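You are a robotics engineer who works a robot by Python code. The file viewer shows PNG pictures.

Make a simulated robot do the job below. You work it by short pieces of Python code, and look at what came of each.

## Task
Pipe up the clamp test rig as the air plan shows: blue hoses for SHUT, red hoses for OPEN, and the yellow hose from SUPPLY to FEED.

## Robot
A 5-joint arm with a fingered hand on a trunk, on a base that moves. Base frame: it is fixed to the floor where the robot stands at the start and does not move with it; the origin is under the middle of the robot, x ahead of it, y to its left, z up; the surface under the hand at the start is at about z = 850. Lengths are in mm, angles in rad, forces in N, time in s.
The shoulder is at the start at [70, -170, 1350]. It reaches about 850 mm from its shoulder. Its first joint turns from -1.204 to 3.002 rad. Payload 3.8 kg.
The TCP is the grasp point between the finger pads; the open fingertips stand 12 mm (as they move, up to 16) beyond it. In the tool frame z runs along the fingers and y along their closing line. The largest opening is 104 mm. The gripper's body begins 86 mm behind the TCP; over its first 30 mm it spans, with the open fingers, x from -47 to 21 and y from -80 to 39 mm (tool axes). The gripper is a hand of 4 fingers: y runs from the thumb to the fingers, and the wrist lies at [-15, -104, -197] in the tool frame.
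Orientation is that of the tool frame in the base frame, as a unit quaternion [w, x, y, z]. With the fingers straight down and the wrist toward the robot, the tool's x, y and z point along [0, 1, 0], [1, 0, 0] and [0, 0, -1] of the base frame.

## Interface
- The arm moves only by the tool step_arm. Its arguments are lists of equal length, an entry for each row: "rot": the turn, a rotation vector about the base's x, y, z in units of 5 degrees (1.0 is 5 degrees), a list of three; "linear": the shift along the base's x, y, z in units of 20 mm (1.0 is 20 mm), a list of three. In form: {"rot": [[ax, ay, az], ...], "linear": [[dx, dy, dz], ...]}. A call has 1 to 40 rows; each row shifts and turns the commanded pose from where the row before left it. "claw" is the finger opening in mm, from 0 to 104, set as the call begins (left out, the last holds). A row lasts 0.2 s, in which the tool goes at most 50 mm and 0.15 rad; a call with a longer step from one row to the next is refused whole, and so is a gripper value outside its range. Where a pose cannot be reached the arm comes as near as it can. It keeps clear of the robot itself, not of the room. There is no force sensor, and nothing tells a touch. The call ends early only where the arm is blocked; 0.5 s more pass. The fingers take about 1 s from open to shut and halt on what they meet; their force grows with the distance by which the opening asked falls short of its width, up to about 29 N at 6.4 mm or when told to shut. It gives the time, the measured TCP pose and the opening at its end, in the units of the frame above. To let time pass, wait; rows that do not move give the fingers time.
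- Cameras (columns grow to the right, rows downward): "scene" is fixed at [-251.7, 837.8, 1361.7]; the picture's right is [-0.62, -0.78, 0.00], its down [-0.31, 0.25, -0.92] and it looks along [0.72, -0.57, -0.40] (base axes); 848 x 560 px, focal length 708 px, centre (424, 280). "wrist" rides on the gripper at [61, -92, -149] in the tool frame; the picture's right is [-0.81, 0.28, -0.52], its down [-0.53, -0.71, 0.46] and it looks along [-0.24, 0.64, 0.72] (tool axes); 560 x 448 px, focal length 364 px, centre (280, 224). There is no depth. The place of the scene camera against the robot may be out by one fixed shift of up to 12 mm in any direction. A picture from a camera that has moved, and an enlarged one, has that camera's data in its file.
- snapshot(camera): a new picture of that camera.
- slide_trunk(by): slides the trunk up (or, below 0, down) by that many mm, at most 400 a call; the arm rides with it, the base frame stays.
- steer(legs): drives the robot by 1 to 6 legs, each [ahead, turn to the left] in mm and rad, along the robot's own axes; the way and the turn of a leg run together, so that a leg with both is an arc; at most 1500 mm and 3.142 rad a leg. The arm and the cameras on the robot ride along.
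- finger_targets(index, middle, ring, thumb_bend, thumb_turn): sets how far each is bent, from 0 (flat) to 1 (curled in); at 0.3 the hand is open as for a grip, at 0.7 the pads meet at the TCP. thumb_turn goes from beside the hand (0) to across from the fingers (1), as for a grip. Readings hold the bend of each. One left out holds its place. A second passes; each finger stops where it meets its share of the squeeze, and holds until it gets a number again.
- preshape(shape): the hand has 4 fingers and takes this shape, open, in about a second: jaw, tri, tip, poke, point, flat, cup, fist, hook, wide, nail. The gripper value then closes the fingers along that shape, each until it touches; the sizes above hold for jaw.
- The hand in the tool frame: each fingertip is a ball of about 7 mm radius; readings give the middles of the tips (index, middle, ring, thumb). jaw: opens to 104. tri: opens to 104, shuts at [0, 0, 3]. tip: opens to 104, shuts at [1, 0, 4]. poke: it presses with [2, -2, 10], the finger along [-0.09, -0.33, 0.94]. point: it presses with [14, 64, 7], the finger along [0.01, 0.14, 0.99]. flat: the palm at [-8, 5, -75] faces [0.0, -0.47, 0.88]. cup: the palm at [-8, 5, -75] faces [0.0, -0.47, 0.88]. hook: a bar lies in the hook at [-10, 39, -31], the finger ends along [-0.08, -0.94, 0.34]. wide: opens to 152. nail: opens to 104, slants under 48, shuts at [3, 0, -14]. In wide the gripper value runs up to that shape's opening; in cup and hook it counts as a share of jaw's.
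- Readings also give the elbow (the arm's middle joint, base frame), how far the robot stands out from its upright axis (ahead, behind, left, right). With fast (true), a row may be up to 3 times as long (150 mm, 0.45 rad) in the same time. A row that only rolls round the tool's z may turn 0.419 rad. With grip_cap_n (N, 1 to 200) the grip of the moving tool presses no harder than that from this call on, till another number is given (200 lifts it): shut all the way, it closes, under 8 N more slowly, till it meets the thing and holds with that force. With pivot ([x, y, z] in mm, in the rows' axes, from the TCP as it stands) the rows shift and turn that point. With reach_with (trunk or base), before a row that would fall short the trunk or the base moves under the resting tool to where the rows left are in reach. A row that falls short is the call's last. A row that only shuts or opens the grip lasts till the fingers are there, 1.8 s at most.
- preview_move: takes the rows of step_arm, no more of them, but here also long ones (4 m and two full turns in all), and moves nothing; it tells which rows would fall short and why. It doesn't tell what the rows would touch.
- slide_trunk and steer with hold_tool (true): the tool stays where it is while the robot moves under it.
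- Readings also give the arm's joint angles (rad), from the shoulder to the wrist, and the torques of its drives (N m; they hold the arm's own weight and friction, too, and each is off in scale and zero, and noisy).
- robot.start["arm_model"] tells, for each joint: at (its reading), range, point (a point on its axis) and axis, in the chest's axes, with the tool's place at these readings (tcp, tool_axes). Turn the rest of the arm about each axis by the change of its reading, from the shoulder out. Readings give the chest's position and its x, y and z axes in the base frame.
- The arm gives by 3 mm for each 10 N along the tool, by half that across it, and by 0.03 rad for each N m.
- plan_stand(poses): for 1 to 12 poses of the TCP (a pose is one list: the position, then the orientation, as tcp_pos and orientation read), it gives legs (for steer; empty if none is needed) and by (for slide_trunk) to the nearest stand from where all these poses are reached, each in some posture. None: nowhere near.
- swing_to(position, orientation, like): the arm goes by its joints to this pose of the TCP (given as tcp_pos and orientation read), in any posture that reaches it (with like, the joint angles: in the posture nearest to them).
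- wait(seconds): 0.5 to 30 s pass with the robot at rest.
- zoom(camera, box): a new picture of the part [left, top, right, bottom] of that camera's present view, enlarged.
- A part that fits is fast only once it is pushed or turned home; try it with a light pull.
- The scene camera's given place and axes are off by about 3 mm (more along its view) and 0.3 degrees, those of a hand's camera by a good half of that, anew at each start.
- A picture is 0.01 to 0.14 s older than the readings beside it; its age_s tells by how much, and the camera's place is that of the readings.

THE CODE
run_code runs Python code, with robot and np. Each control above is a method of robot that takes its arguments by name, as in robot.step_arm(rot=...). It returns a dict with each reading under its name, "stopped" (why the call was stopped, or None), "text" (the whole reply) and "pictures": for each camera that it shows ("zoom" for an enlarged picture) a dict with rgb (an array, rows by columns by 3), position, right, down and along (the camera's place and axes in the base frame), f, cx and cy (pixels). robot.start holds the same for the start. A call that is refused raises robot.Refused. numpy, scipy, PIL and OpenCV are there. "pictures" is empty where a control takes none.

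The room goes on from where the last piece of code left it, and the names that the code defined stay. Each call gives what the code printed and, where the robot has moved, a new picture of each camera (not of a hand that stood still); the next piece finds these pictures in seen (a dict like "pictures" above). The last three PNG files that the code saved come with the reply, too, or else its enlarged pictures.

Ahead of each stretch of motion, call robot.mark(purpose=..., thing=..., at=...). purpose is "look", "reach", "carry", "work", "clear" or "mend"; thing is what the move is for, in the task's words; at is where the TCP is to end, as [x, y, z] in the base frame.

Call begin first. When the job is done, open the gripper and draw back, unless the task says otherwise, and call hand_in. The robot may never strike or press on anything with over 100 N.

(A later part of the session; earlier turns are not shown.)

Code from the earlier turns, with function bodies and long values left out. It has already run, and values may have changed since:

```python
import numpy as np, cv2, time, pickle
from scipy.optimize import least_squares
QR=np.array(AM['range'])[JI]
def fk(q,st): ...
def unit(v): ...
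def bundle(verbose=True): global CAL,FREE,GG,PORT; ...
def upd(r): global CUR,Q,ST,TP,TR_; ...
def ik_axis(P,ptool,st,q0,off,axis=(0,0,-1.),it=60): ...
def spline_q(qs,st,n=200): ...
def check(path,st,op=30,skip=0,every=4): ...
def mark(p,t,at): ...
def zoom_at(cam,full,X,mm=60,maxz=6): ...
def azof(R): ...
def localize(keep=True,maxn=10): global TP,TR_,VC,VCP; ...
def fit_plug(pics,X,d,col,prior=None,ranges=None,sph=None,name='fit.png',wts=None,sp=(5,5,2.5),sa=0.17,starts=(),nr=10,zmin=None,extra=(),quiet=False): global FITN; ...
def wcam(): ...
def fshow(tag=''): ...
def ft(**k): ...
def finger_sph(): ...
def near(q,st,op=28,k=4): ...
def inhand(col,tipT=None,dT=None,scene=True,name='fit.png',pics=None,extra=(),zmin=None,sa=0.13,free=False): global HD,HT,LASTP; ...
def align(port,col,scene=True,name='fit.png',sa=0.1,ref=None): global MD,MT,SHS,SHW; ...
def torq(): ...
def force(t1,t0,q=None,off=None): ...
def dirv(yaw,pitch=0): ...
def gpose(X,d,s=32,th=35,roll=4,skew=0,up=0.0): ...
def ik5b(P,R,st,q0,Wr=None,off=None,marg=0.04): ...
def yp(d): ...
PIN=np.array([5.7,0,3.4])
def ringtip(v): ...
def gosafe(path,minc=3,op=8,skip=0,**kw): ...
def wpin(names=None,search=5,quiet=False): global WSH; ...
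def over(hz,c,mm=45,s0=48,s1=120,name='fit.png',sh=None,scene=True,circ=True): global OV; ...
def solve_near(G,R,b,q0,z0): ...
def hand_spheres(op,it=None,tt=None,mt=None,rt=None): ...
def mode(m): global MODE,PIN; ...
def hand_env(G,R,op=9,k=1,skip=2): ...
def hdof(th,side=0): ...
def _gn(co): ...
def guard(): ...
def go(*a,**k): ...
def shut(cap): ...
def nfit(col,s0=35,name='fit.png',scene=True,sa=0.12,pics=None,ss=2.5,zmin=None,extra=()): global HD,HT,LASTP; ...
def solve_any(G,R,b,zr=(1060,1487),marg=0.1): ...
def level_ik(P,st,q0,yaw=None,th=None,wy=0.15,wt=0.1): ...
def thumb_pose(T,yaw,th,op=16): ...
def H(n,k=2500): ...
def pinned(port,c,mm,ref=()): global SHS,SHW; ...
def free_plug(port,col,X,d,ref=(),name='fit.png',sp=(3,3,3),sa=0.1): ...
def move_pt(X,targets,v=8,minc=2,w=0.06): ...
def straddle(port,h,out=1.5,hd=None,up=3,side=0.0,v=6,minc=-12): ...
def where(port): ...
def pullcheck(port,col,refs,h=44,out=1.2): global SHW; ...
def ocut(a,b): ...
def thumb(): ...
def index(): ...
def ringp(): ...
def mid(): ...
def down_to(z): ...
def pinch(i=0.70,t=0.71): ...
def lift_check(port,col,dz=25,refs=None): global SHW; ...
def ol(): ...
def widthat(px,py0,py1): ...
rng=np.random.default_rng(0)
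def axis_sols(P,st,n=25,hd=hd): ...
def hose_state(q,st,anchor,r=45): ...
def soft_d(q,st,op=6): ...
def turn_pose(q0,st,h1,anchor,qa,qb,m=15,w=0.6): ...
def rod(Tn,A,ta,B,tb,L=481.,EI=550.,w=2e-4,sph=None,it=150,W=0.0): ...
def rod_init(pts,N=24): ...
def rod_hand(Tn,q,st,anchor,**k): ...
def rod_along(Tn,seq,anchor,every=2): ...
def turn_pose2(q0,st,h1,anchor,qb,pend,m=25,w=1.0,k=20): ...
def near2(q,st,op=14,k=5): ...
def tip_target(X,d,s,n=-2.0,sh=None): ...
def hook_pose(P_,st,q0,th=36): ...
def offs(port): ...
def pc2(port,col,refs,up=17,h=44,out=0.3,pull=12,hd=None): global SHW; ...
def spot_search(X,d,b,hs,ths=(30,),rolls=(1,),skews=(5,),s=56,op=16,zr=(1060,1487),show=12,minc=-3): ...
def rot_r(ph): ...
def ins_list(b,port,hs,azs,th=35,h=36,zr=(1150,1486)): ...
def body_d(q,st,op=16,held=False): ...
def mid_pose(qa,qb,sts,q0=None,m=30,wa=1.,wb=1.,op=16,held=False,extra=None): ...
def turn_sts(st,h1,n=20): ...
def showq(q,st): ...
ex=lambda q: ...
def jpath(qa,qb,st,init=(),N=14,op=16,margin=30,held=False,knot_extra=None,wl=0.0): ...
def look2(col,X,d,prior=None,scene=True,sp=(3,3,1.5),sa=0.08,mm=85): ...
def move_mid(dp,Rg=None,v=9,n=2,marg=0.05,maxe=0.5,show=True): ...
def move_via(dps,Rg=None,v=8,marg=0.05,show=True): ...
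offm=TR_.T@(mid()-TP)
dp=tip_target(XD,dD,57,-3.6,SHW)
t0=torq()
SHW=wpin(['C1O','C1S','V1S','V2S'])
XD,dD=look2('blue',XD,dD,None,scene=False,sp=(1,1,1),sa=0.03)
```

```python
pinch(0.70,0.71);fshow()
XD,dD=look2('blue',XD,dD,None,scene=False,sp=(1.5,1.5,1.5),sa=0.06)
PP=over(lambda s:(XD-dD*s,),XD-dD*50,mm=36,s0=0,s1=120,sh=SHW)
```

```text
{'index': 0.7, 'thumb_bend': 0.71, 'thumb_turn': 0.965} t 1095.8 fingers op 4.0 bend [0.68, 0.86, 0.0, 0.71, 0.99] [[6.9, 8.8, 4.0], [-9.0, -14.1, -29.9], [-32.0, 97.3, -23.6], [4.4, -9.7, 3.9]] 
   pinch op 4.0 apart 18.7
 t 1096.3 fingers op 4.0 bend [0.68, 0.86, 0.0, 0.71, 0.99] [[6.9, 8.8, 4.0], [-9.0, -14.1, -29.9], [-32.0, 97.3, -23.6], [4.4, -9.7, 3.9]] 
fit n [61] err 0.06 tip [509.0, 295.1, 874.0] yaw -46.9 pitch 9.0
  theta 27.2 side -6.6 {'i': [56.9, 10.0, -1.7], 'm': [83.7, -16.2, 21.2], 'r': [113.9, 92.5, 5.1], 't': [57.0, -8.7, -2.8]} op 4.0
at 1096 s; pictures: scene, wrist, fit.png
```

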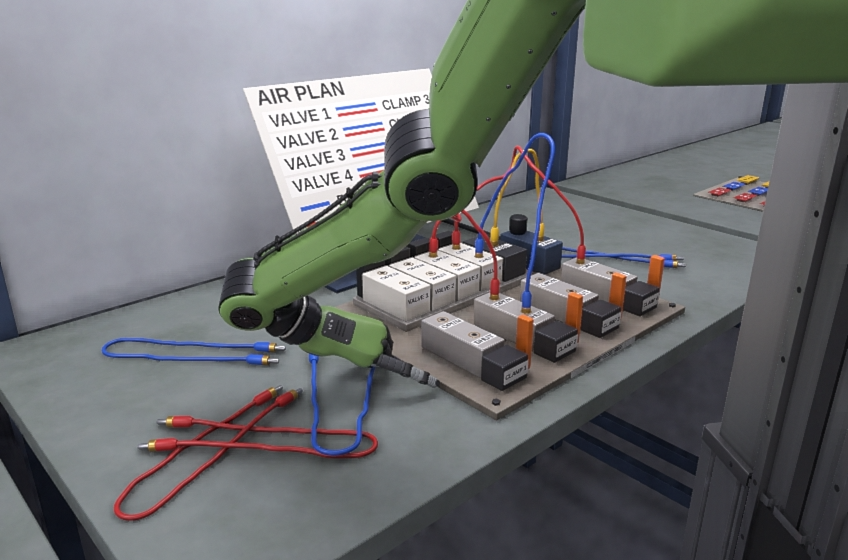

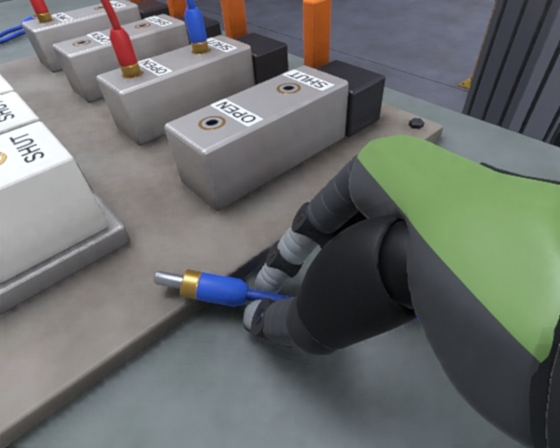

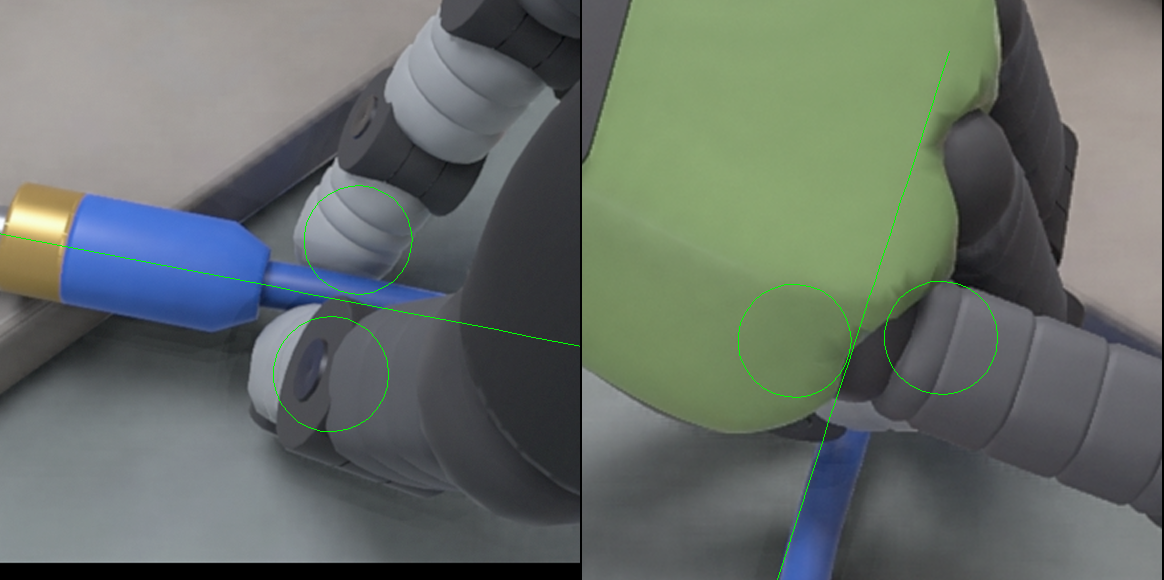

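```python
mark('carry','blue hose plug to CLAMP 4 SHUT',PORT['C4S']+[0,0,48])
HT=TR_.T@(XD-SHW-TP);HD=TR_.T@dD
Rg=gpose(XD,dirv(-45,0),57,45,3,2)[1]
move_via([[-2,3,14],[-7,9,32]],Rg,v=9);fshow()
X,d=inhand('blue',free=True,name=None,scene=False);PP=over(lambda s:(X-d*s,),X-d*70,mm=55,s0=0,s1=130)
```

```text
err [-7.6 -1.5  3.5] [ 0.11  0.43  1.04 -1.96 -2.77] [('rtip', 'plate', 23.5), ('itip', 'plate', 32.5)]
 t 1097.8 fingers op 4.0 bend [0.68, 0.86, 0.0, 0.71, 0.99] [[6.9, 8.8, 4.0], [-9.0, -14.1, -29.9], [-32.0, 97.3, -23.6], [4.4, -9.7, 3.9]] 
t 1097.8 n [75] tip [506.0, 303.6, 897.7] yaw/pitch -43 4.1 | theta 34.4 side -7.4 op 4.0 s/y/deep {'i': [58.9, 7.6, -2.2], 'm': [88.0, -17.8, -23.0], 'r': [117.6, 89.1, 2.8], 't': [58.6, -11.1, -2.2]}
at 1098 s; pictures: scene, wrist, fit.png
```

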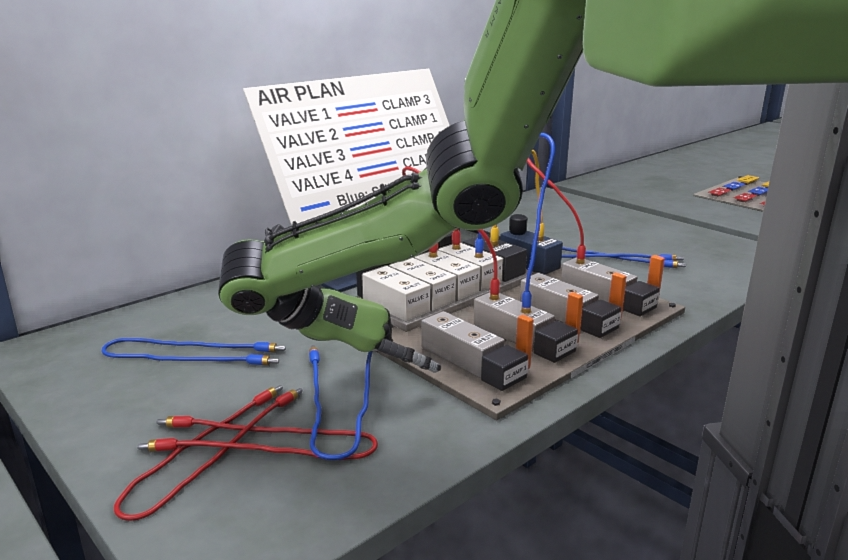

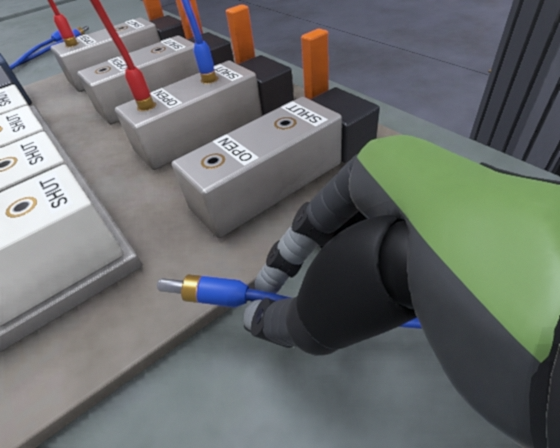

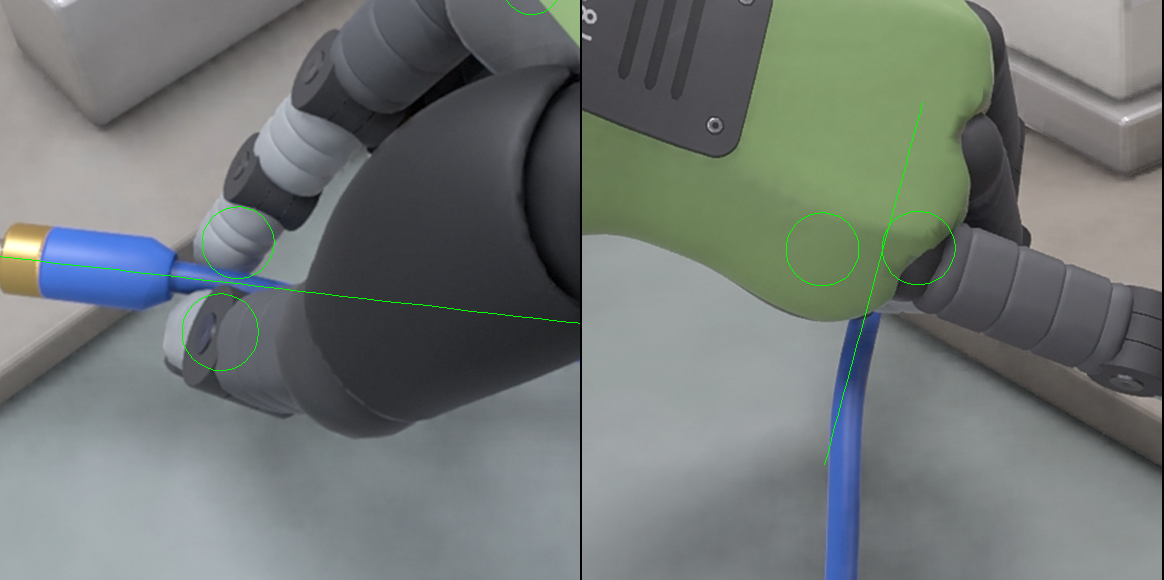

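```python
ft(ring=0.755);upd(robot.wait(seconds=1.0));fshow();RING=ringtip(0.755)
X,d=inhand('blue',free=True,name=None,scene=False);PP=over(lambda s:(X-d*s,),X-d*70,mm=55,s0=0,s1=130)
```

```text
{'ring': 0.755} t 1099.5 fingers op 3.9 bend [0.68, 0.86, 0.37, 0.71, 0.99] [[6.1, 8.6, 5.5], [-9.0, -14.1, -29.9], [-33.0, 49.0, 2.9], [4.4, -9.1, 3.8]] 
 t 1100.5 fingers op 4.0 bend [0.67, 0.86, 0.74, 0.7, 0.99] [[6.1, 10.5, 4.7], [-9.0, -14.1, -29.9], [-26.5, 0.3, -7.4], [5.0, -9.5, 3.8]] 
t 1100.5 n [71] tip [496.2, 296.2, 888.8] yaw/pitch -56 -5.9 | theta 44.3 side 5.2 op 4.0 s/y/deep {'i': [57.0, 9.9, -0.3], 'm': [94.1, -11.4, -14.7], 'r': [89.6, 2.5, 13.7], 't': [60.3, -9.9, -0.3]}
at 1101 s; pictures: scene, wrist, fit.png
```

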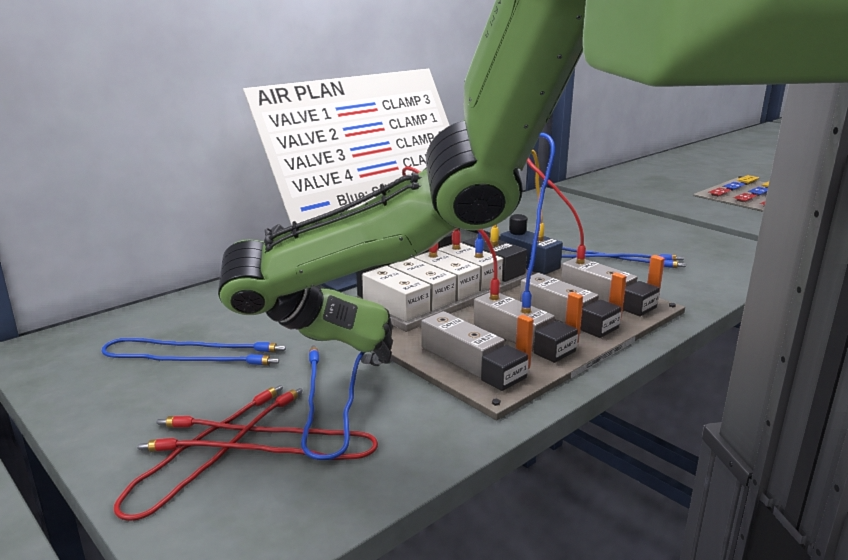

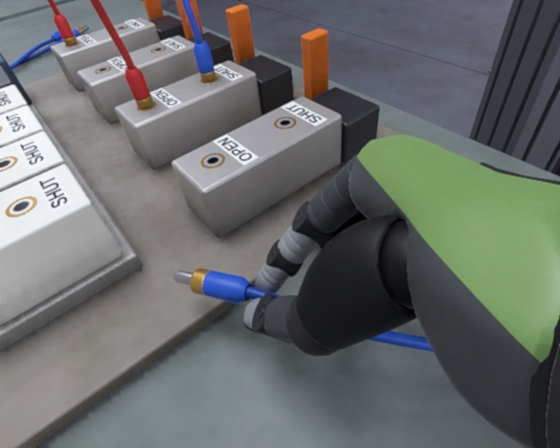

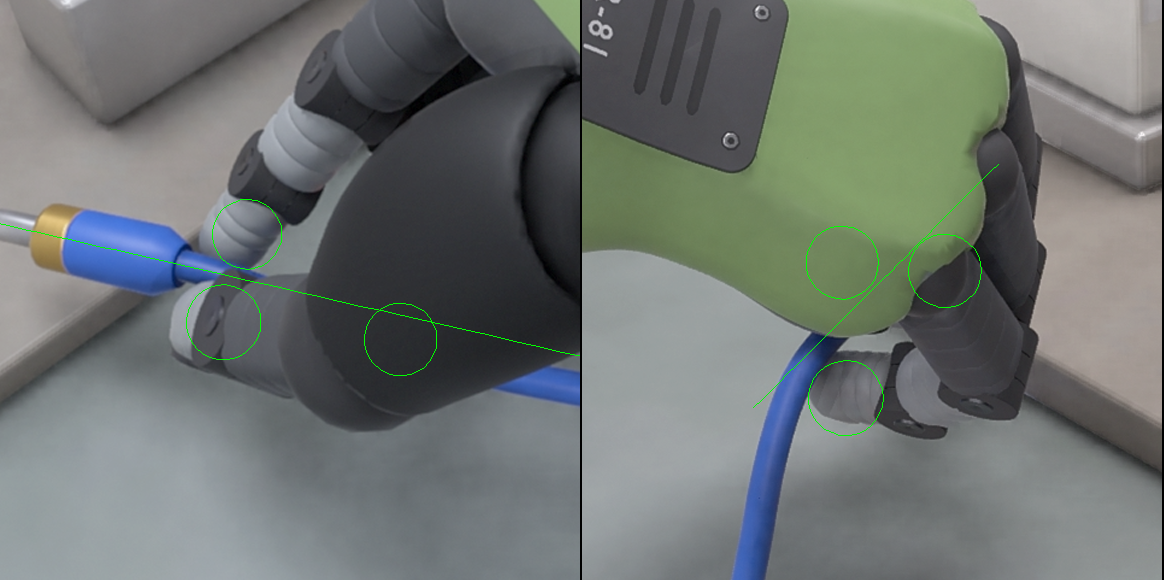

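```python
ft(ring=0.63);upd(robot.wait(seconds=0.5));fshow()
X,d=inhand('blue',free=True,name=None,scene=False);PP=over(lambda s:(X-d*s,),X-d*80,mm=50,s0=0,s1=130)
```

```text
{'ring': 0.63} t 1101.5 fingers op 4.0 bend [0.67, 0.86, 0.63, 0.7, 0.99] [[6.1, 10.5, 4.7], [-9.0, -14.1, -29.9], [-28.3, 16.9, 0.2], [5.0, -9.5, 3.8]] 
 t 1102.0 fingers op 4.0 bend [0.67, 0.86, 0.63, 0.7, 0.99] [[6.1, 10.5, 4.7], [-9.0, -14.1, -29.9], [-28.3, 16.9, 0.2], [5.0, -9.5, 3.8]] 
t 1102.0 n [77] tip [504.3, 301.6, 892.8] yaw/pitch -45 -0.5 | theta 39.0 side -5.5 op 4.0 s/y/deep {'i': [59.6, 8.7, -1.8], 'm': [90.6, -19.0, -19.2], 'r': [89.6, 12.3, 16.4], 't': [59.1, -11.3, -1.8]}
at 1102 s; pictures: scene, wrist, fit.png
```

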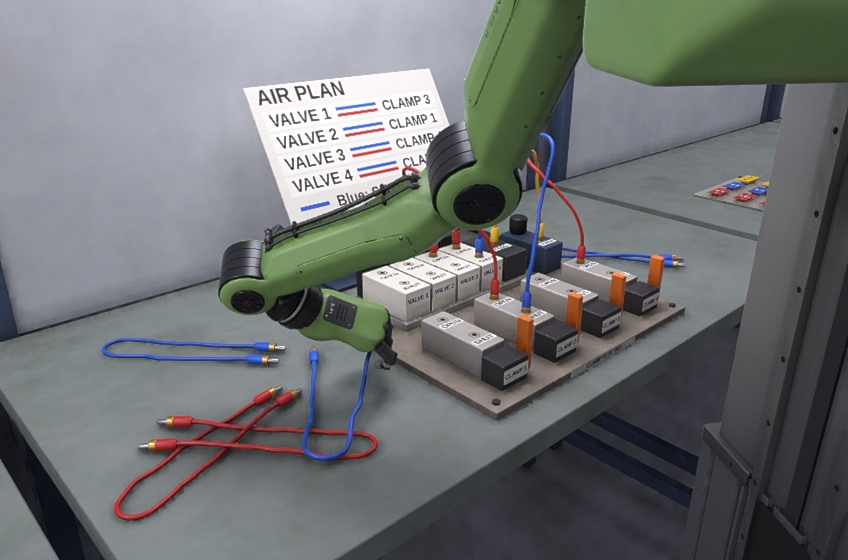

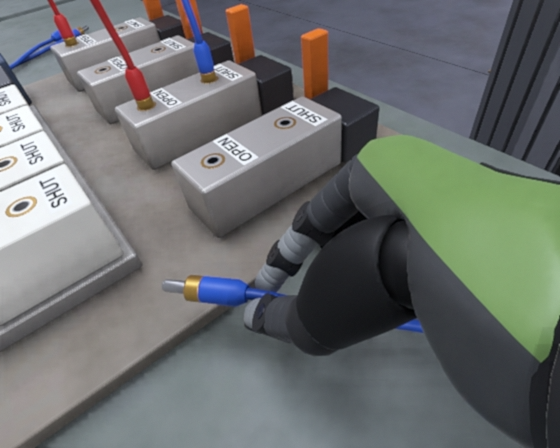

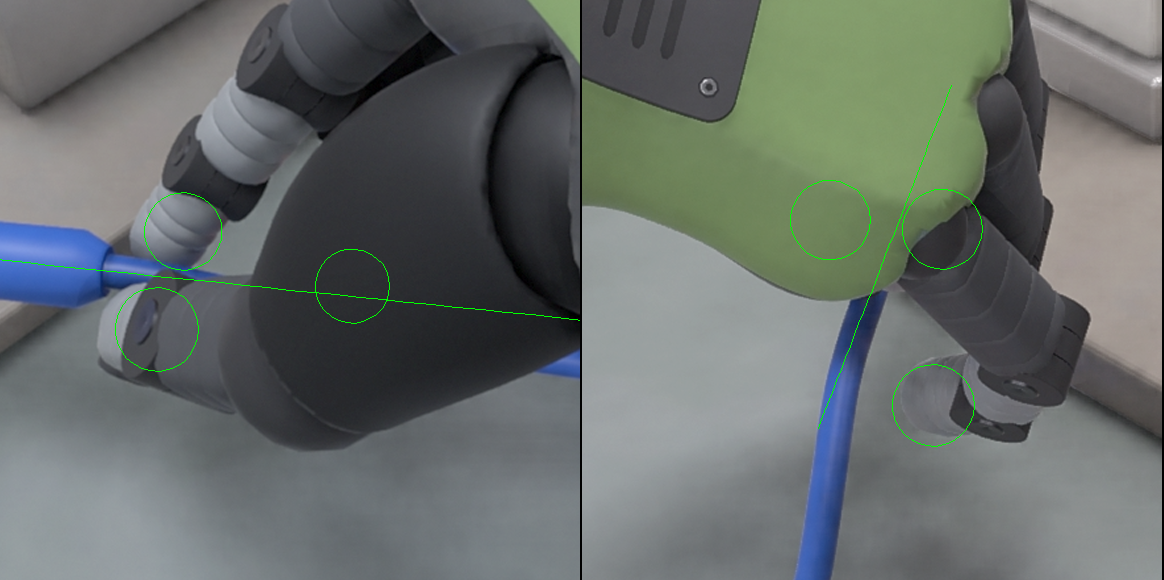

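```python
PP=over(None,X-d*100,mm=75,circ=True)
```

```text
at 1102 s; pictures: fit.png
```

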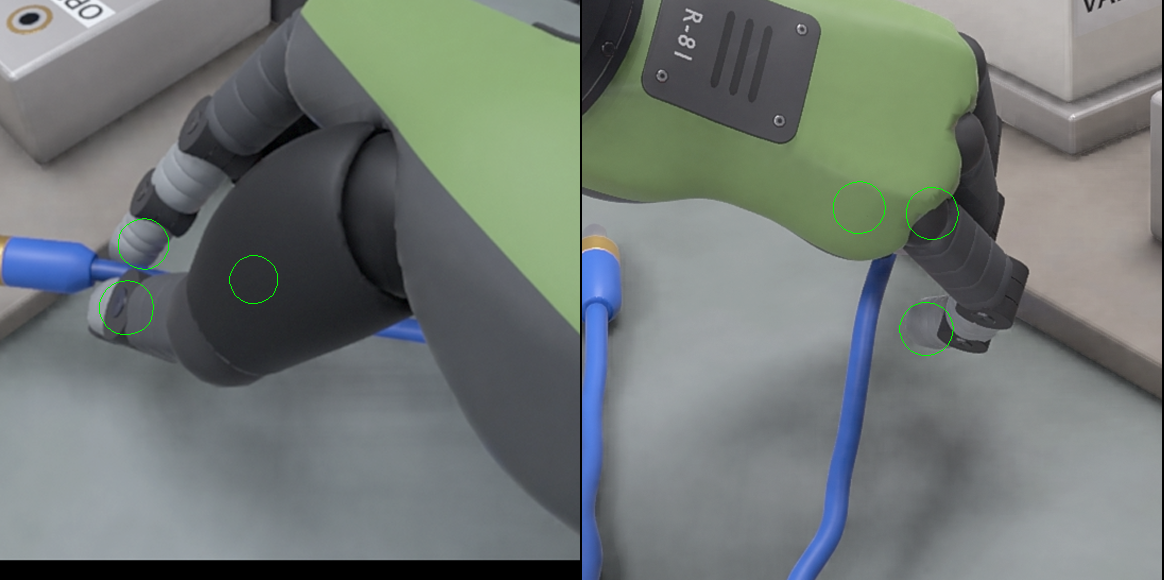

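```python
L=ocut([(95,268),(150,274),(390,329),(415,332)],[(905,200),(890,240),(878,272),(866,320),(858,375),(848,440),(838,500),(820,550)])
print([(TR_.T@(p-TP)).round(1).tolist() for p in L]);print(mid().round(1),ringp().round(1),(TP+TR_@np.array([-26.5,-1,-7.4])).round(1))
```

```text
(np.float64(179.77785087487354), np.float64(232.80218255575275)) [459.9 346.3 894.3]
(np.float64(360.25400648228845), np.float64(274.16130154911866)) [414.5 391.2 878.8]
(np.float64(379.0536060247275), np.float64(276.41725349421137)) [409.5 395.4 877.7]
[[2.3, 2.0, 2.6], [-57.1, 8.7, -24.7], [-62.8, 9.9, -27.9]]
[463.4 344.5 895.1] [432.4 356.6 877.1] [444.1 370.5 884.3]
at 1102 s; pictures: none, as the robot has not moved
```

```python
ft(ring=0.76);upd(robot.wait(seconds=0.7));fshow();RING=ringtip(0.755)
X,d=inhand('blue',free=True,name=None,scene=False);PP=over(None,X-d*100,mm=75,circ=True)
```

```text
{'ring': 0.76} t 1102.9 fingers op 4.1 bend [0.67, 0.86, 0.75, 0.7, 0.99] [[6.1, 10.5, 4.7], [-9.0, -14.1, -29.9], [-25.1, -3.4, -9.2], [5.0, -9.5, 3.8]] 
 t 1103.6 fingers op 4.1 bend [0.67, 0.86, 0.75, 0.7, 0.99] [[6.1, 10.5, 4.7], [-9.0, -14.1, -29.9], [-25.1, -3.4, -9.2], [5.0, -9.5, 3.8]] 
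t 1103.6 n [61] tip [495.7, 296.7, 886.3] yaw/pitch -56 -9.4 | theta 47.8 side 5.7 op 4.1 s/y/deep {'i': [56.5, 10.3, 0.6], 'm': [94.6, -10.5, -11.7], 'r': [89.0, -0.5, 14.3], 't': [59.9, -9.4, 0.6]}
at 1104 s; pictures: scene, wrist, fit.png
```

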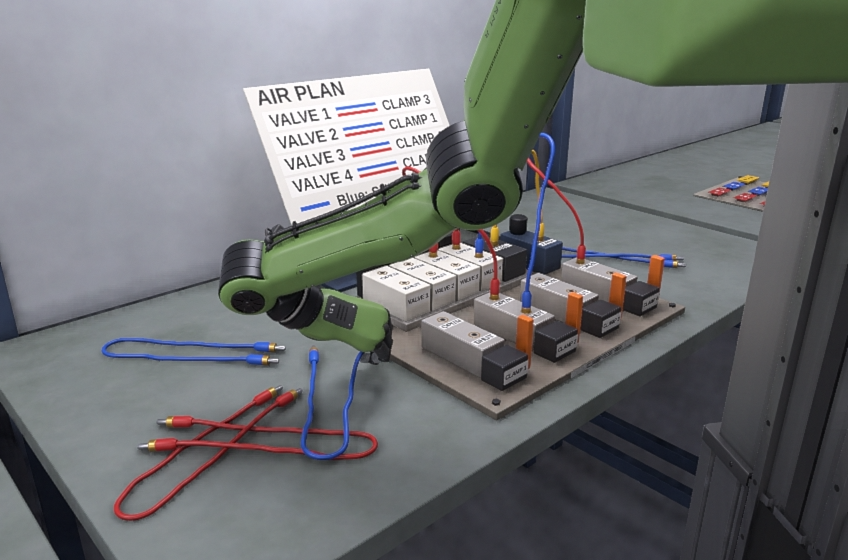

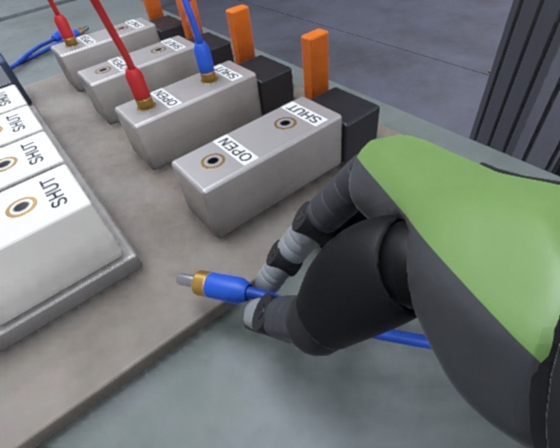

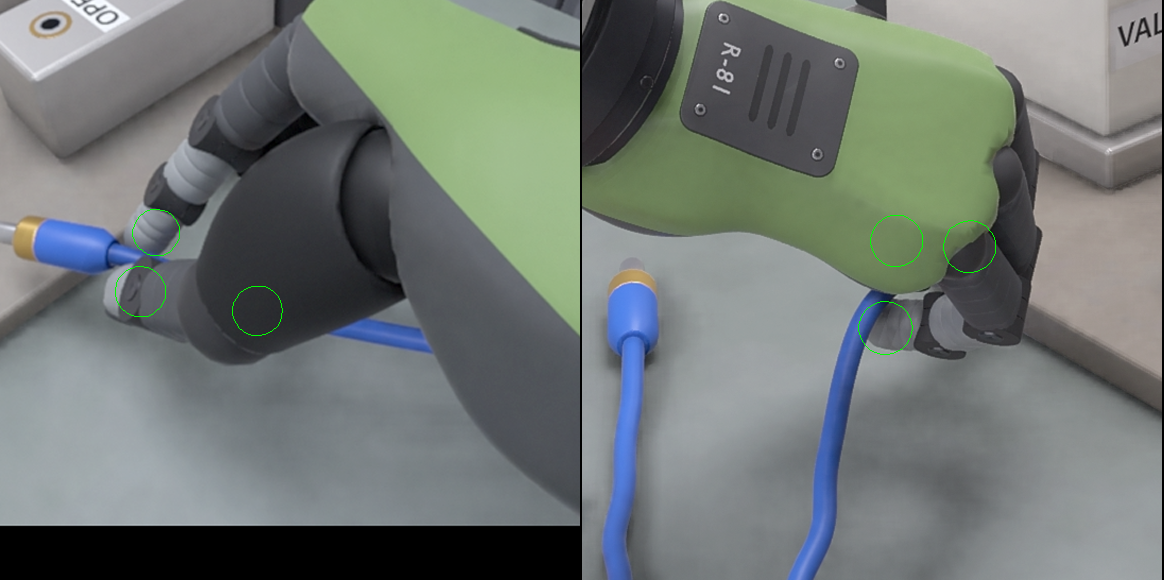

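```python
hd=hdof(40,4)
def tilt_sols(P,st,n=12):
    out=[]
    def res(q):
        t,R,_,_=fk(q,st);return np.r_[(t+R@PIN-P)/3,(R@hd-[0,0,-1])*3,np.maximum(0.1-np.minimum(q-QR[:,0],QR[:,1]-q),0)*100]
    for i in range(n):
        s=least_squares(res,QR[:,0]+(QR[:,1]-QR[:,0])*rng.uniform(.15,.85,5),max_nfev=40);q=s.x
        if s.cost<1.5 and not any(np.abs(q-o).max()<0.1 for o in out): out.append(q)
    return out
for h in (0.45,0.75,1.06):
    st=np.r_[ST[:2],h,1480];print('heading',h)
    for W in ((480,400,1260),(350,260,1280),(290,120,1290),(310,0,1290),(390,-90,1270)):
        print('  ',W,[(round(azof(fk(q,st)[1])),yp(fk(q,st)[1]@hd)[1],q.round(1).tolist(),round(body_d(q,st)[1].min())) for q in tilt_sols(np.array(W),st)])
```

```text
heading 0.45
   (480, 400, 1260) [(-26, -86, [0.3, 0.1, 2.4, -1.8, -1.1], 63)]
   (350, 260, 1280) [(113, -67, [-0.9, 2.1, 1.6, 1.7, -0.5], 224)]
   (290, 120, 1290) []
   (310, 0, 1290) []
   (390, -90, 1270) []
heading 0.75
   (480, 400, 1260) [(112, -88, [-0.9, 2.2, 1.3, 1.6, -0.6], 217), (99, -85, [-0.8, 2.0, 1.4, 1.5, -0.3], 233)]
   (350, 260, 1280) []
   (290, 120, 1290) []
   (310, 0, 1290) []
   (390, -90, 1270) []
heading 1.06
   (480, 400, 1260) []
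   (350, 260, 1280) []
   (290, 120, 1290) []
   (310, 0, 1290) []
   (390, -90, 1270) []
at 1104 s; pictures: none, as the robot has not moved
```

```python
print('V2S');o=ins_list(ST,'V2S',(0.6,0.75,0.9,1.06),range(-135,-29,15),th=38)
print('C1S');o=ins_list(ST,'C1S',(0.3,0.45,0.6,0.75,0.9,1.06),range(-120,46,15),th=35)
```

```text
V2S
0.6 -75 1224 [-0.1, 1.0, 2.2, -1.8, 0.3] [('ttip', 'V2', 28)] {}
0.6 -60 1274 [-0.4, 1.3, 2.2, -1.4, 0.6] [('ttip', 'V2', 28)] {}
0.75 -90 1291 [-0.2, 1.1, 2.0, -1.9, 0.6] [('ttip', 'V2', 28)] {}
0.75 -75 1318 [-0.5, 1.2, 2.0, -1.6, 0.8] [('ttip', 'V2', 28)] {}
0.9 -105 1384 [-0.3, 1.0, 1.6, -1.8, 0.9] [('ttip', 'V2', 28)] {}
0.9 -90 1384 [-0.5, 1.1, 1.8, -1.7, 0.9] [('ttip', 'V2', 28)] {}
0.9 -75 1377 [-0.8, 1.3, 1.9, -1.5, 1.2] [('ttip', 'V2', 28)] {}
1.06 -105 1476 [-0.4, 0.9, 1.3, -1.6, 1.1] [('ttip', 'V2', 28)] {}
1.06 -90 1449 [-0.7, 1.0, 1.6, -1.5, 1.1] [('ttip', 'V2', 28)] {}
1.06 -75 1416 [-1.0, 1.3, 1.8, -1.4, 1.4] [('ttip', 'V2', 28)] {}
C1S
0.3 -15 1312 [-0.7, 0.7, 2.4, -0.6, -0.5] [('tip_', 'lever1', 13)] {}
0.3 0 1315 [-0.8, 1.1, 2.3, -0.3, -0.4] [('tmcp', 'lever1', 13)] {}
0.3 15 1317 [-0.8, 1.3, 2.2, 0.0, -0.3] [('tmcp', 'lever1', 14)] {}
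0.3 30 1307 [-0.8, 1.5, 2.1, 0.3, -0.3] [('tmcp', 'lever1', 21)] {}
0.3 45 1285 [-0.8, 1.7, 2.0, 0.6, -0.3] [('ipip', 'lever1', 16)] {}
0.45 0 1423 [-0.8, 0.7, 2.0, -0.0, -0.6] [('tmcp', 'lever1', 13)] {}
0.45 15 1393 [-0.9, 1.0, 2.0, 0.2, -0.5] [('tmcp', 'lever1', 14)] {}
0.45 30 1372 [-0.9, 1.3, 1.9, 0.4, -0.5] [('tmcp', 'lever1', 21)] {}
0.45 45 1349 [-1.0, 1.5, 1.8, 0.6, -0.5] [('ipip', 'lever1', 16)] {}
0.6 15 1460 [-0.9, 0.8, 1.7, 0.4, -0.6] [('tmcp', 'lever1', 14)] {}
0.6 30 1424 [-1.0, 1.1, 1.7, 0.5, -0.6] [('tmcp', 'lever1', 21)] {}
0.6 45 1395 [-1.0, 1.3, 1.7, 0.7, -0.6] [('ipip', 'lever1', 16)] {}
0.75 30 1471 [-0.9, 0.9, 1.5, 0.7, -0.6] [('tmcp', 'lever1', 21)] {}
0.75 45 1433 [-1.0, 1.1, 1.5, 0.8, -0.6] [('ipip', 'lever1', 16)] {}
0.9 45 1465 [-1.0, 0.9, 1.4, 0.9, -0.7] [('ipip', 'lever1', 16)] {}
at 1104 s; pictures: none, as the robot has not moved
```

```python
RING=ringtip(0.755)
def axis_pose(P,d,st,q0,w=3):
    def res(q):
        t,R,_,_=fk(q,st);return np.r_[(t+R@PIN-P)/5,(R@HD-d)*w,np.maximum(0.12-np.minimum(q-QR[:,0],QR[:,1]-q),0)*100]
    return least_squares(res,q0,max_nfev=60).x
HD=hdof(42,4);HT=PIN+HD*58
qb=axis_pose(np.array([570,400,1170.]),dirv(85,-70),ST,np.array([-0.4,1.1,1.8,-1.8,0.9]));print(qb.round(2),showq(qb,ST),azof(fk(qb,ST)[1]))
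def kx(q,u):
    t,R,_,_=fk(q,ST);p=t+R@PIN;return np.r_[max(R[2,1]-0.1,0)*8,(p[:2]-[530,385])/70]
path=jpath(Q,qb,ST,init=[np.array([0.0,0.65,1.7,-1.9,-2.2]),np.array([-0.2,0.95,2.05,-1.85,-1.2]),np.array([-0.3,1.1,2.0,-1.85,0])],op=6,held=True,knot_extra=kx,margin=30);check(path,ST,6)
for q in list(path[::len(path)//10])+[path[-1]]: print(q.round(1),showq(q,ST),'y up',round(fk(q,ST)[1][2,1],2))
```

```text
[-0.27  1.13  2.14 -1.89  0.93] ([570, 400, 1170], 'plug', (40, -73), 'z', (-61, -48)) -61.43240338895639
path: min clear (28.1, 'rtip', 'table') at 0.0 self 119 z 896.0 1176.0 len 319.0
[ 0.1  0.4  1.  -2.  -2.8] ([466, 343, 896], 'plug', (-55, -3), 'z', (-50, -51)) y up -0.01
[ 0.1  0.5  1.2 -1.9 -2.4] ([493, 360, 922], 'plug', (-64, 3), 'z', (-42, -41)) y up -0.32
[ 0.1  0.5  1.3 -1.9 -2.1] ([512, 373, 951], 'plug', (-76, 4), 'z', (-41, -30)) y up -0.62
[ 0.1  0.5  1.4 -1.9 -1.7] ([523, 380, 979], 'plug', (-90, -1), 'z', (-45, -22)) y up -0.84
[ 0.   0.6  1.5 -1.9 -1.3] ([528, 384, 1008], 'plug', (-101, -11), 'z', (-52, -17)) y up -0.95
[-0.   0.6  1.7 -1.8 -1. ] ([530, 385, 1035], 'plug', (-111, -24), 'z', (-60, -17)) y up -0.93
[-0.1  0.7  1.8 -1.9 -0.6] ([532, 385, 1062], 'plug', (-118, -40), 'z', (-67, -20)) y up -0.81
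[-0.1  0.8  1.9 -1.9 -0.2] ([535, 386, 1088], 'plug', (-123, -57), 'z', (-72, -25)) y up -0.59
[-0.2  0.9  2.  -1.9  0.2] ([542, 389, 1115], 'plug', (-125, -74), 'z', (-73, -33)) y up -0.32
[-0.2  1.   2.1 -1.9  0.6] ([555, 393, 1143], 'plug', (-9, -88), 'z', (-70, -41)) y up -0.04
[-0.3  1.1  2.1 -1.9  0.9] ([570, 400, 1170], 'plug', (40, -73), 'z', (-61, -48)) y up 0.2
at 1104 s; pictures: none, as the robot has not moved
```

```python
qb=axis_pose(np.array([548,385,1135.]),dirv(-130,-78),ST,np.array([-0.2,0.9,2.0,-1.9,0.3]));print(qb.round(2),showq(qb,ST),fk(qb,ST)[1][2,1])
path=jpath(Q,qb,ST,init=list(path[[len(path)//4,len(path)//2]]),op=6,held=True,knot_extra=kx,margin=30)
mark('carry','blue hose plug to VALVE 2 SHUT',PORT['V2S']+[0,0,48])
gosafe(path,minc=10,op=6,v=18,w=0.11,acc=5);upd(robot.wait(seconds=1.0));fshow()
X,d=inhand('blue',free=True,name=None);PP=over(None,mid()+[0,0,-40],mm=190,circ=False)
```

```text
[-0.21  0.97  2.07 -1.89  0.32] ([548, 385, 1135], 'plug', (-112, -78), 'z', (-70, -34)) -0.22821530800491574
path: min clear (28.1, 'rtip', 'table') at 0.0 self 119 z 896.0 1141.0 len 281.0
t 1110.8 stopped None tcp [548.9, 385.3, 1141.5] op 4.7 st [-62.7, 373.7, 1.059, 1474.0] q [-0.21, 0.97, 2.07, -1.89, 0.31] model-meas [0.4, -0.3, 0.5] 0.14
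   joints allow a turn about the tool's z of : [0.0, 0.0]
   rows 33 end err [1.6, -2.3, 0.6] [-0.11, 0.17, -0.19]
 t 1112.2 fingers op 4.7 bend [0.67, 0.86, 0.76, 0.7, 0.99] [[6.1, 10.5, 4.7], [-9.0, -14.1, -29.9], [-25.5, -4.7, -9.7], [5.1, -10.0, 4.8]] 
t 1112.2 n [42, 19] tip [539.9, 383.8, 1077.9] yaw/pitch 151 -38.4 | theta -8.8 side -15.3 op 4.7 s/y/deep {'i': [42.7, -7.4, -36.2], 'm': [45.6, -33.8, -72.6], 'r': [66.7, -29.8, -55.2], 't': [38.3, -27.5, -36.2]}
at 1114 s; pictures: scene, wrist, fit.png
```

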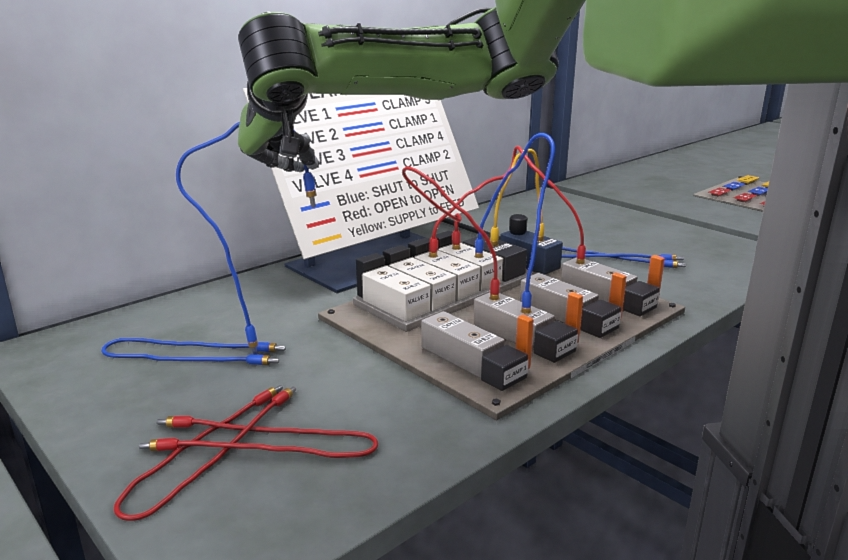

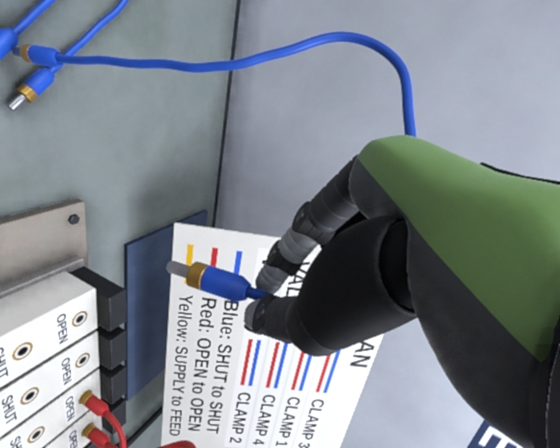

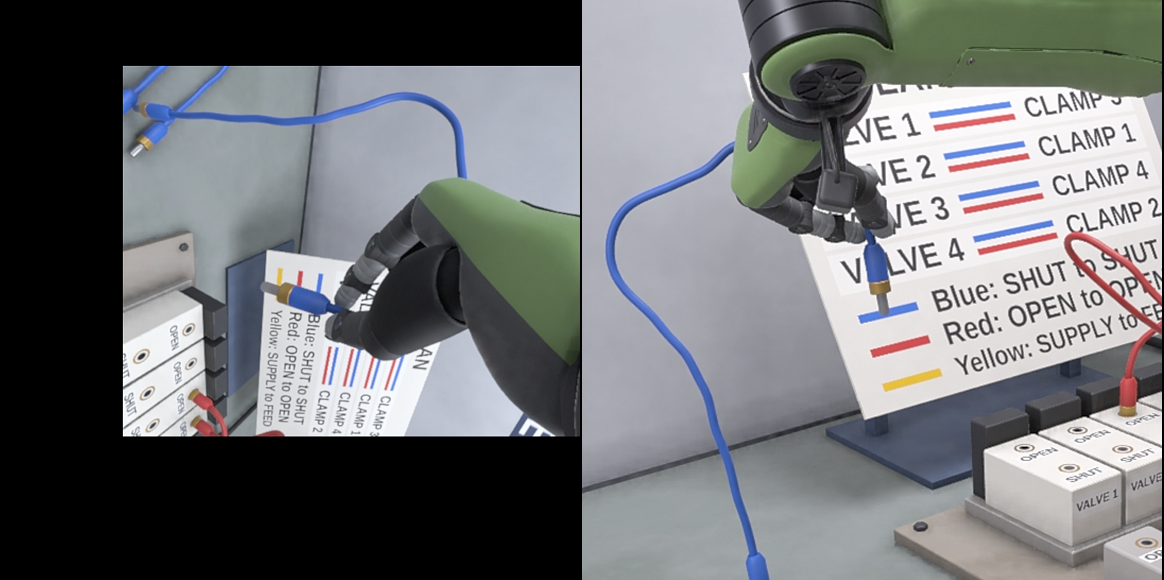

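```python
X,d=inhand('blue',tipT=PIN+hdof(42,10)*58,dT=hdof(42,10),free=True,name='fit.png',scene=True)
P=PORT['V2S'];hd=hdof(40,5);HD=hd;HT=PIN+hd*58
qh,e,an=ik_axis(P+[0,0,16],hd,ST,np.array([-0.5,0.95,1.45,-1.55,1.1]),HT);print(qh.round(2),e,an,azof(fk(qh,ST)[1]),near(qh,ST,6,3))
W=[(535,335,1172),(530,295,1150),(533,290,1060),(540,255,1015)];qs=[Q]
for w in W: qs.append(axis_pose(np.array(w,float),dirv(-120,-84),ST,qs[-1]))
qs.append(qh);path=spline_q(qs,ST);check(path,ST,6)
for q in qs: print(q.round(2),showq(q,ST),'y up',round(fk(q,ST)[1][2,1],2),[(a[0],a[1],round(a[2])) for a in near(q,ST,6,2)])
```

```text
t 1112.2 n [11, 69] tip [557.4, 370.4, 1072.6] yaw/pitch -175 -78.2 | theta 29.9 side 2.6 op 4.7 s/y/deep {'i': [57.9, -2.4, -21.8], 'm': [89.3, -25.0, -44.9], 'r': [93.1, -16.1, -18.9], 't': [59.7, -22.9, -21.8]}
[-1.01  1.23  1.75 -1.24  1.31] 2.65080156386181e-13 8.537736462515939e-07 -75.03042382169377 [('palm1', 'arch', 0.6), ('rmcp', 'arch', 8.0), ('thenar', 'arch', 13.5)]
path: min clear (-0.4, 'palm1', 'arch') at 0.98 self 191 z 1005.0 1189.0 len 407.0
[-0.21  0.97  2.07 -1.89  0.31] ([548, 385, 1136], 'plug', (-118, -80), 'z', (-70, -33)) y up -0.23 [('fa', 'arch', 155), ('ttip', 'arch', 173)]
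[-0.71  1.4   2.29 -1.89  0.82] ([535, 335, 1172], 'plug', (-54, -74), 'z', (-57, -24)) y up -0.08 [('ttip', 'arch', 141), ('itip', 'arch', 148)]
[-0.85  1.43  2.24 -1.89  0.98] ([530, 295, 1150], 'plug', (-57, -73), 'z', (-61, -22)) y up -0.08 [('ttip', 'arch', 100), ('itip', 'arch', 103)]
[-0.37  0.95  1.85 -1.89  0.74] ([533, 290, 1060], 'plug', (-114, -84), 'z', (-91, -34)) y up -0.14 [('rtip', 'arch', 74), ('rdip', 'arch', 76)]
[-0.23  0.85  1.52 -1.89  0.83] ([540, 255, 1015], 'plug', (-122, -84), 'z', (-109, -34)) y up -0.12 [('rtip', 'arch', 54), ('rdip', 'arch', 54)]
[-1.01  1.23  1.75 -1.24  1.31] ([552, 168, 998], 'plug', (137, -90), 'z', (-75, -40)) y up -0.09 [('palm1', 'arch', 1), ('rmcp', 'arch', 8)]
at 1114 s; pictures: fit.png
```

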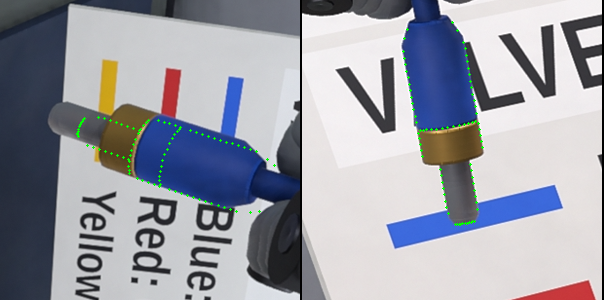

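```python
code='''
def inhand2(col,scene=True,name='fit.png',s=58,ths=(24,32,40,48),sides=(-3,7)):
    global HT,HD
    c=mid()+TR_@hdof(35,3)*35;pw=zoom_at('wrist',wcam(),c,90);best=None;m=TR_.T@(mid()-TP)
    for th in ths:
        for sd in sides:
            d=TR_@hdof(th,sd);yv=TR_@unit(np.array(CUR['fingertips'][0])-CUR['fingertips'][3])
            def prior(X,d):
                v=mid()-X;v=v-(v@d)*d;return list(v/2.5)
            X,d=fit_plug([pw],mid()+d*s,d,col,prior,None,finger_sph(),None,sp=(2.5,2.5,2.5),sa=0.13,quiet=True)
            if best is None or sum(FITN)>best[0]: best=(sum(FITN),X,d)
    return inhand(col,TR_.T@(best[1]-TP),TR_.T@best[2],scene=scene,name=name)
'''
open('lib77.py','w').write(code);exec(code)
X,d=inhand2('blue')
```

```text
t 1112.2 n [68, 10] tip [543.0, 381.1, 1075.8] yaw/pitch -168 -80.2 | theta 31.8 side 4.0 op 4.7 s/y/deep {'i': [57.5, 6.4, -3.2], 'm': [90.2, -15.3, -25.4], 'r': [92.9, -6.5, 0.8], 't': [59.7, -14.0, -3.2]}
at 1114 s; pictures: fit.png
```

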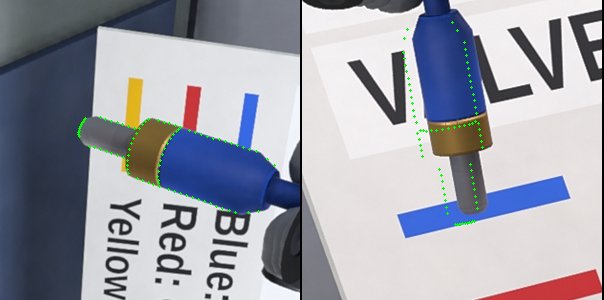

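```python
hd=hdof(34,6);HD=hd;HT=PIN+hd*58
qh,e,an=ik_axis(P+[0,0,16],hd,ST,np.array([-0.5,0.95,1.45,-1.55,1.1]),HT);print(qh.round(2),e,an,azof(fk(qh,ST)[1]),near(qh,ST,6,3))
for h in (8,0,-8,-15):
    q,e,an=ik_axis(P+[0,0,h],hd,ST,qh,HT);print(h,q.round(2),round(azof(fk(q,ST)[1])))
W=np.array([mid(),(535,340,1170),(530,295,1150),(533,288,1065),(540,250,1015),(552,169,998)]);s_=np.r_[0,np.cumsum(np.linalg.norm(np.diff(W,axis=0),axis=1))];s_/=s_[-1]
from scipy.interpolate import PchipInterpolator as PC
def kx(q,u):
    t,R,_,_=fk(q,ST);p=t+R@PIN;return np.r_[max(R[2,1]-0.0,0)*8,(p-PC(s_,W)(u))/12,(R@HD-[0,0,-1])*2]
path=jpath(Q,qh,ST,op=6,held=True,knot_extra=kx,margin=25);check(path,ST,6)
for q in list(path[::len(path)//8])+[path[-1]]: print(q.round(2),showq(q,ST),'y up',round(fk(q,ST)[1][2,1],2),[(a[0],a[1],round(a[2])) for a in near(q,ST,6,1)])
```

```text
[-0.78  1.07  1.68 -1.42  1.05] 4.989197771427059e-12 1.9090959104164224e-06 -82.82092632664208 [('palm1', 'arch', 10.8), ('rmcp', 'arch', 15.1), ('rpip', 'arch', 16.1)]
8 [-0.7   1.02  1.62 -1.45  1.01] -86
0 [-0.62  0.97  1.56 -1.48  0.97] -90
-8 [-0.54  0.93  1.5  -1.5   0.95] -95
-15 [-0.48  0.9   1.43 -1.52  0.93] -99
path: min clear (10.8, 'palm1', 'arch') at 1.0 self 211 z 1005.0 1172.0 len 334.0
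[-0.21  0.97  2.07 -1.89  0.31] ([548, 385, 1136], 'plug', (-155, -83), 'z', (-70, -33)) y up -0.23 [('fa', 'arch', 155)]
[-0.38  1.12  2.19 -1.89  0.44] ([542, 363, 1158], 'plug', (-102, -83), 'z', (-64, -28)) y up -0.19 [('ttip', 'arch', 159)]
[-0.59  1.27  2.25 -1.9   0.57] ([536, 333, 1166], 'plug', (-81, -77), 'z', (-61, -22)) y up -0.2 [('ttip', 'arch', 137)]
[-0.73  1.32  2.22 -1.88  0.74] ([530, 298, 1146], 'plug', (-79, -76), 'z', (-64, -21)) y up -0.19 [('ttip', 'arch', 101)]
[-0.75  1.26  2.14 -1.76  0.87] ([531, 291, 1104], 'plug', (-82, -85), 'z', (-66, -29)) y up -0.14 [('ttip', 'arch', 81)]
[-0.72  1.17  2.03 -1.62  0.93] ([533, 285, 1061], 'plug', (124, -88), 'z', (-70, -36)) y up -0.11 [('rtip', 'arch', 68)]
[-0.71  1.1   1.9  -1.51  0.98] ([538, 260, 1024], 'plug', (112, -85), 'z', (-75, -39)) y up -0.11 [('rtip', 'arch', 52)]
[-0.74  1.08  1.79 -1.48  1.01] ([546, 214, 1010], 'plug', (111, -88), 'z', (-80, -36)) y up -0.11 [('rtip', 'arch', 34)]
[-0.78  1.07  1.68 -1.42  1.05] ([552, 168, 998], 'plug', (-73, -90), 'z', (-83, -34)) y up -0.1 [('palm1', 'arch', 11)]
at 1114 s; pictures: none, as the robot has not moved
```

```python
gosafe(path,minc=5,op=6,v=16,w=0.1,acc=4);upd(robot.wait(seconds=0.5));fshow()
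X,d=inhand2('blue',name=None);X,d=align('V2S','blue',ref=['V1S','V3S','V1O'])
```

```text
path: min clear (10.8, 'palm1', 'arch') at 1.0 self 211 z 1005.0 1172.0 len 334.0
t 1120.0 stopped None tcp [552.4, 169.2, 1004.8] op 4.7 st [-62.6, 373.7, 1.059, 1474.0] q [-0.77, 1.07, 1.67, -1.43, 1.04] model-meas [0.2, -1.1, 0.1] 0.13
   joints allow a turn about the tool's z of : [0.0, 0.0]
   rows 26 end err [0.4, 0.6, 0.3] [-0.18, 0.2, -0.24]
 t 1120.8 fingers op 4.7 bend [0.67, 0.86, 0.76, 0.7, 0.99] [[6.1, 10.5, 4.7], [-9.0, -14.1, -29.9], [-25.5, -4.7, -9.7], [5.1, -10.0, 4.8]] 
t 1120.8 n [69, 42] tip [552.5, 161.9, 936.3] yaw/pitch -168 -84.4 | theta 33.9 side 0.6 op 4.7 s/y/deep {'i': [60.7, 5.3, -6.5], 'm': [92.8, -18.3, -27.5], 'r': [95.1, -9.7, -1.2], 't': [61.7, -15.2, -6.5]}
t 1120.8 n [55, 61] tip [547.5, 165.8, 941.7] yaw/pitch -149 -84.9 | theta 35.6 side 1.4 op 4.7 s/y/deep {'i': [55.6, 10.6, 0.1], 'm': [88.6, -12.6, -20.0], 'r': [90.0, -4.0, 6.3], 't': [56.8, -9.9, 0.1]}
   cam shifts [[-0.8, -1.7, 1.6], [-0.0, 0.0, -0.1]] tip-port [-4.2, -2.62, 17.26] tilt [-4.4, -2.6]
at 1121 s; pictures: scene, wrist, fit.png
```

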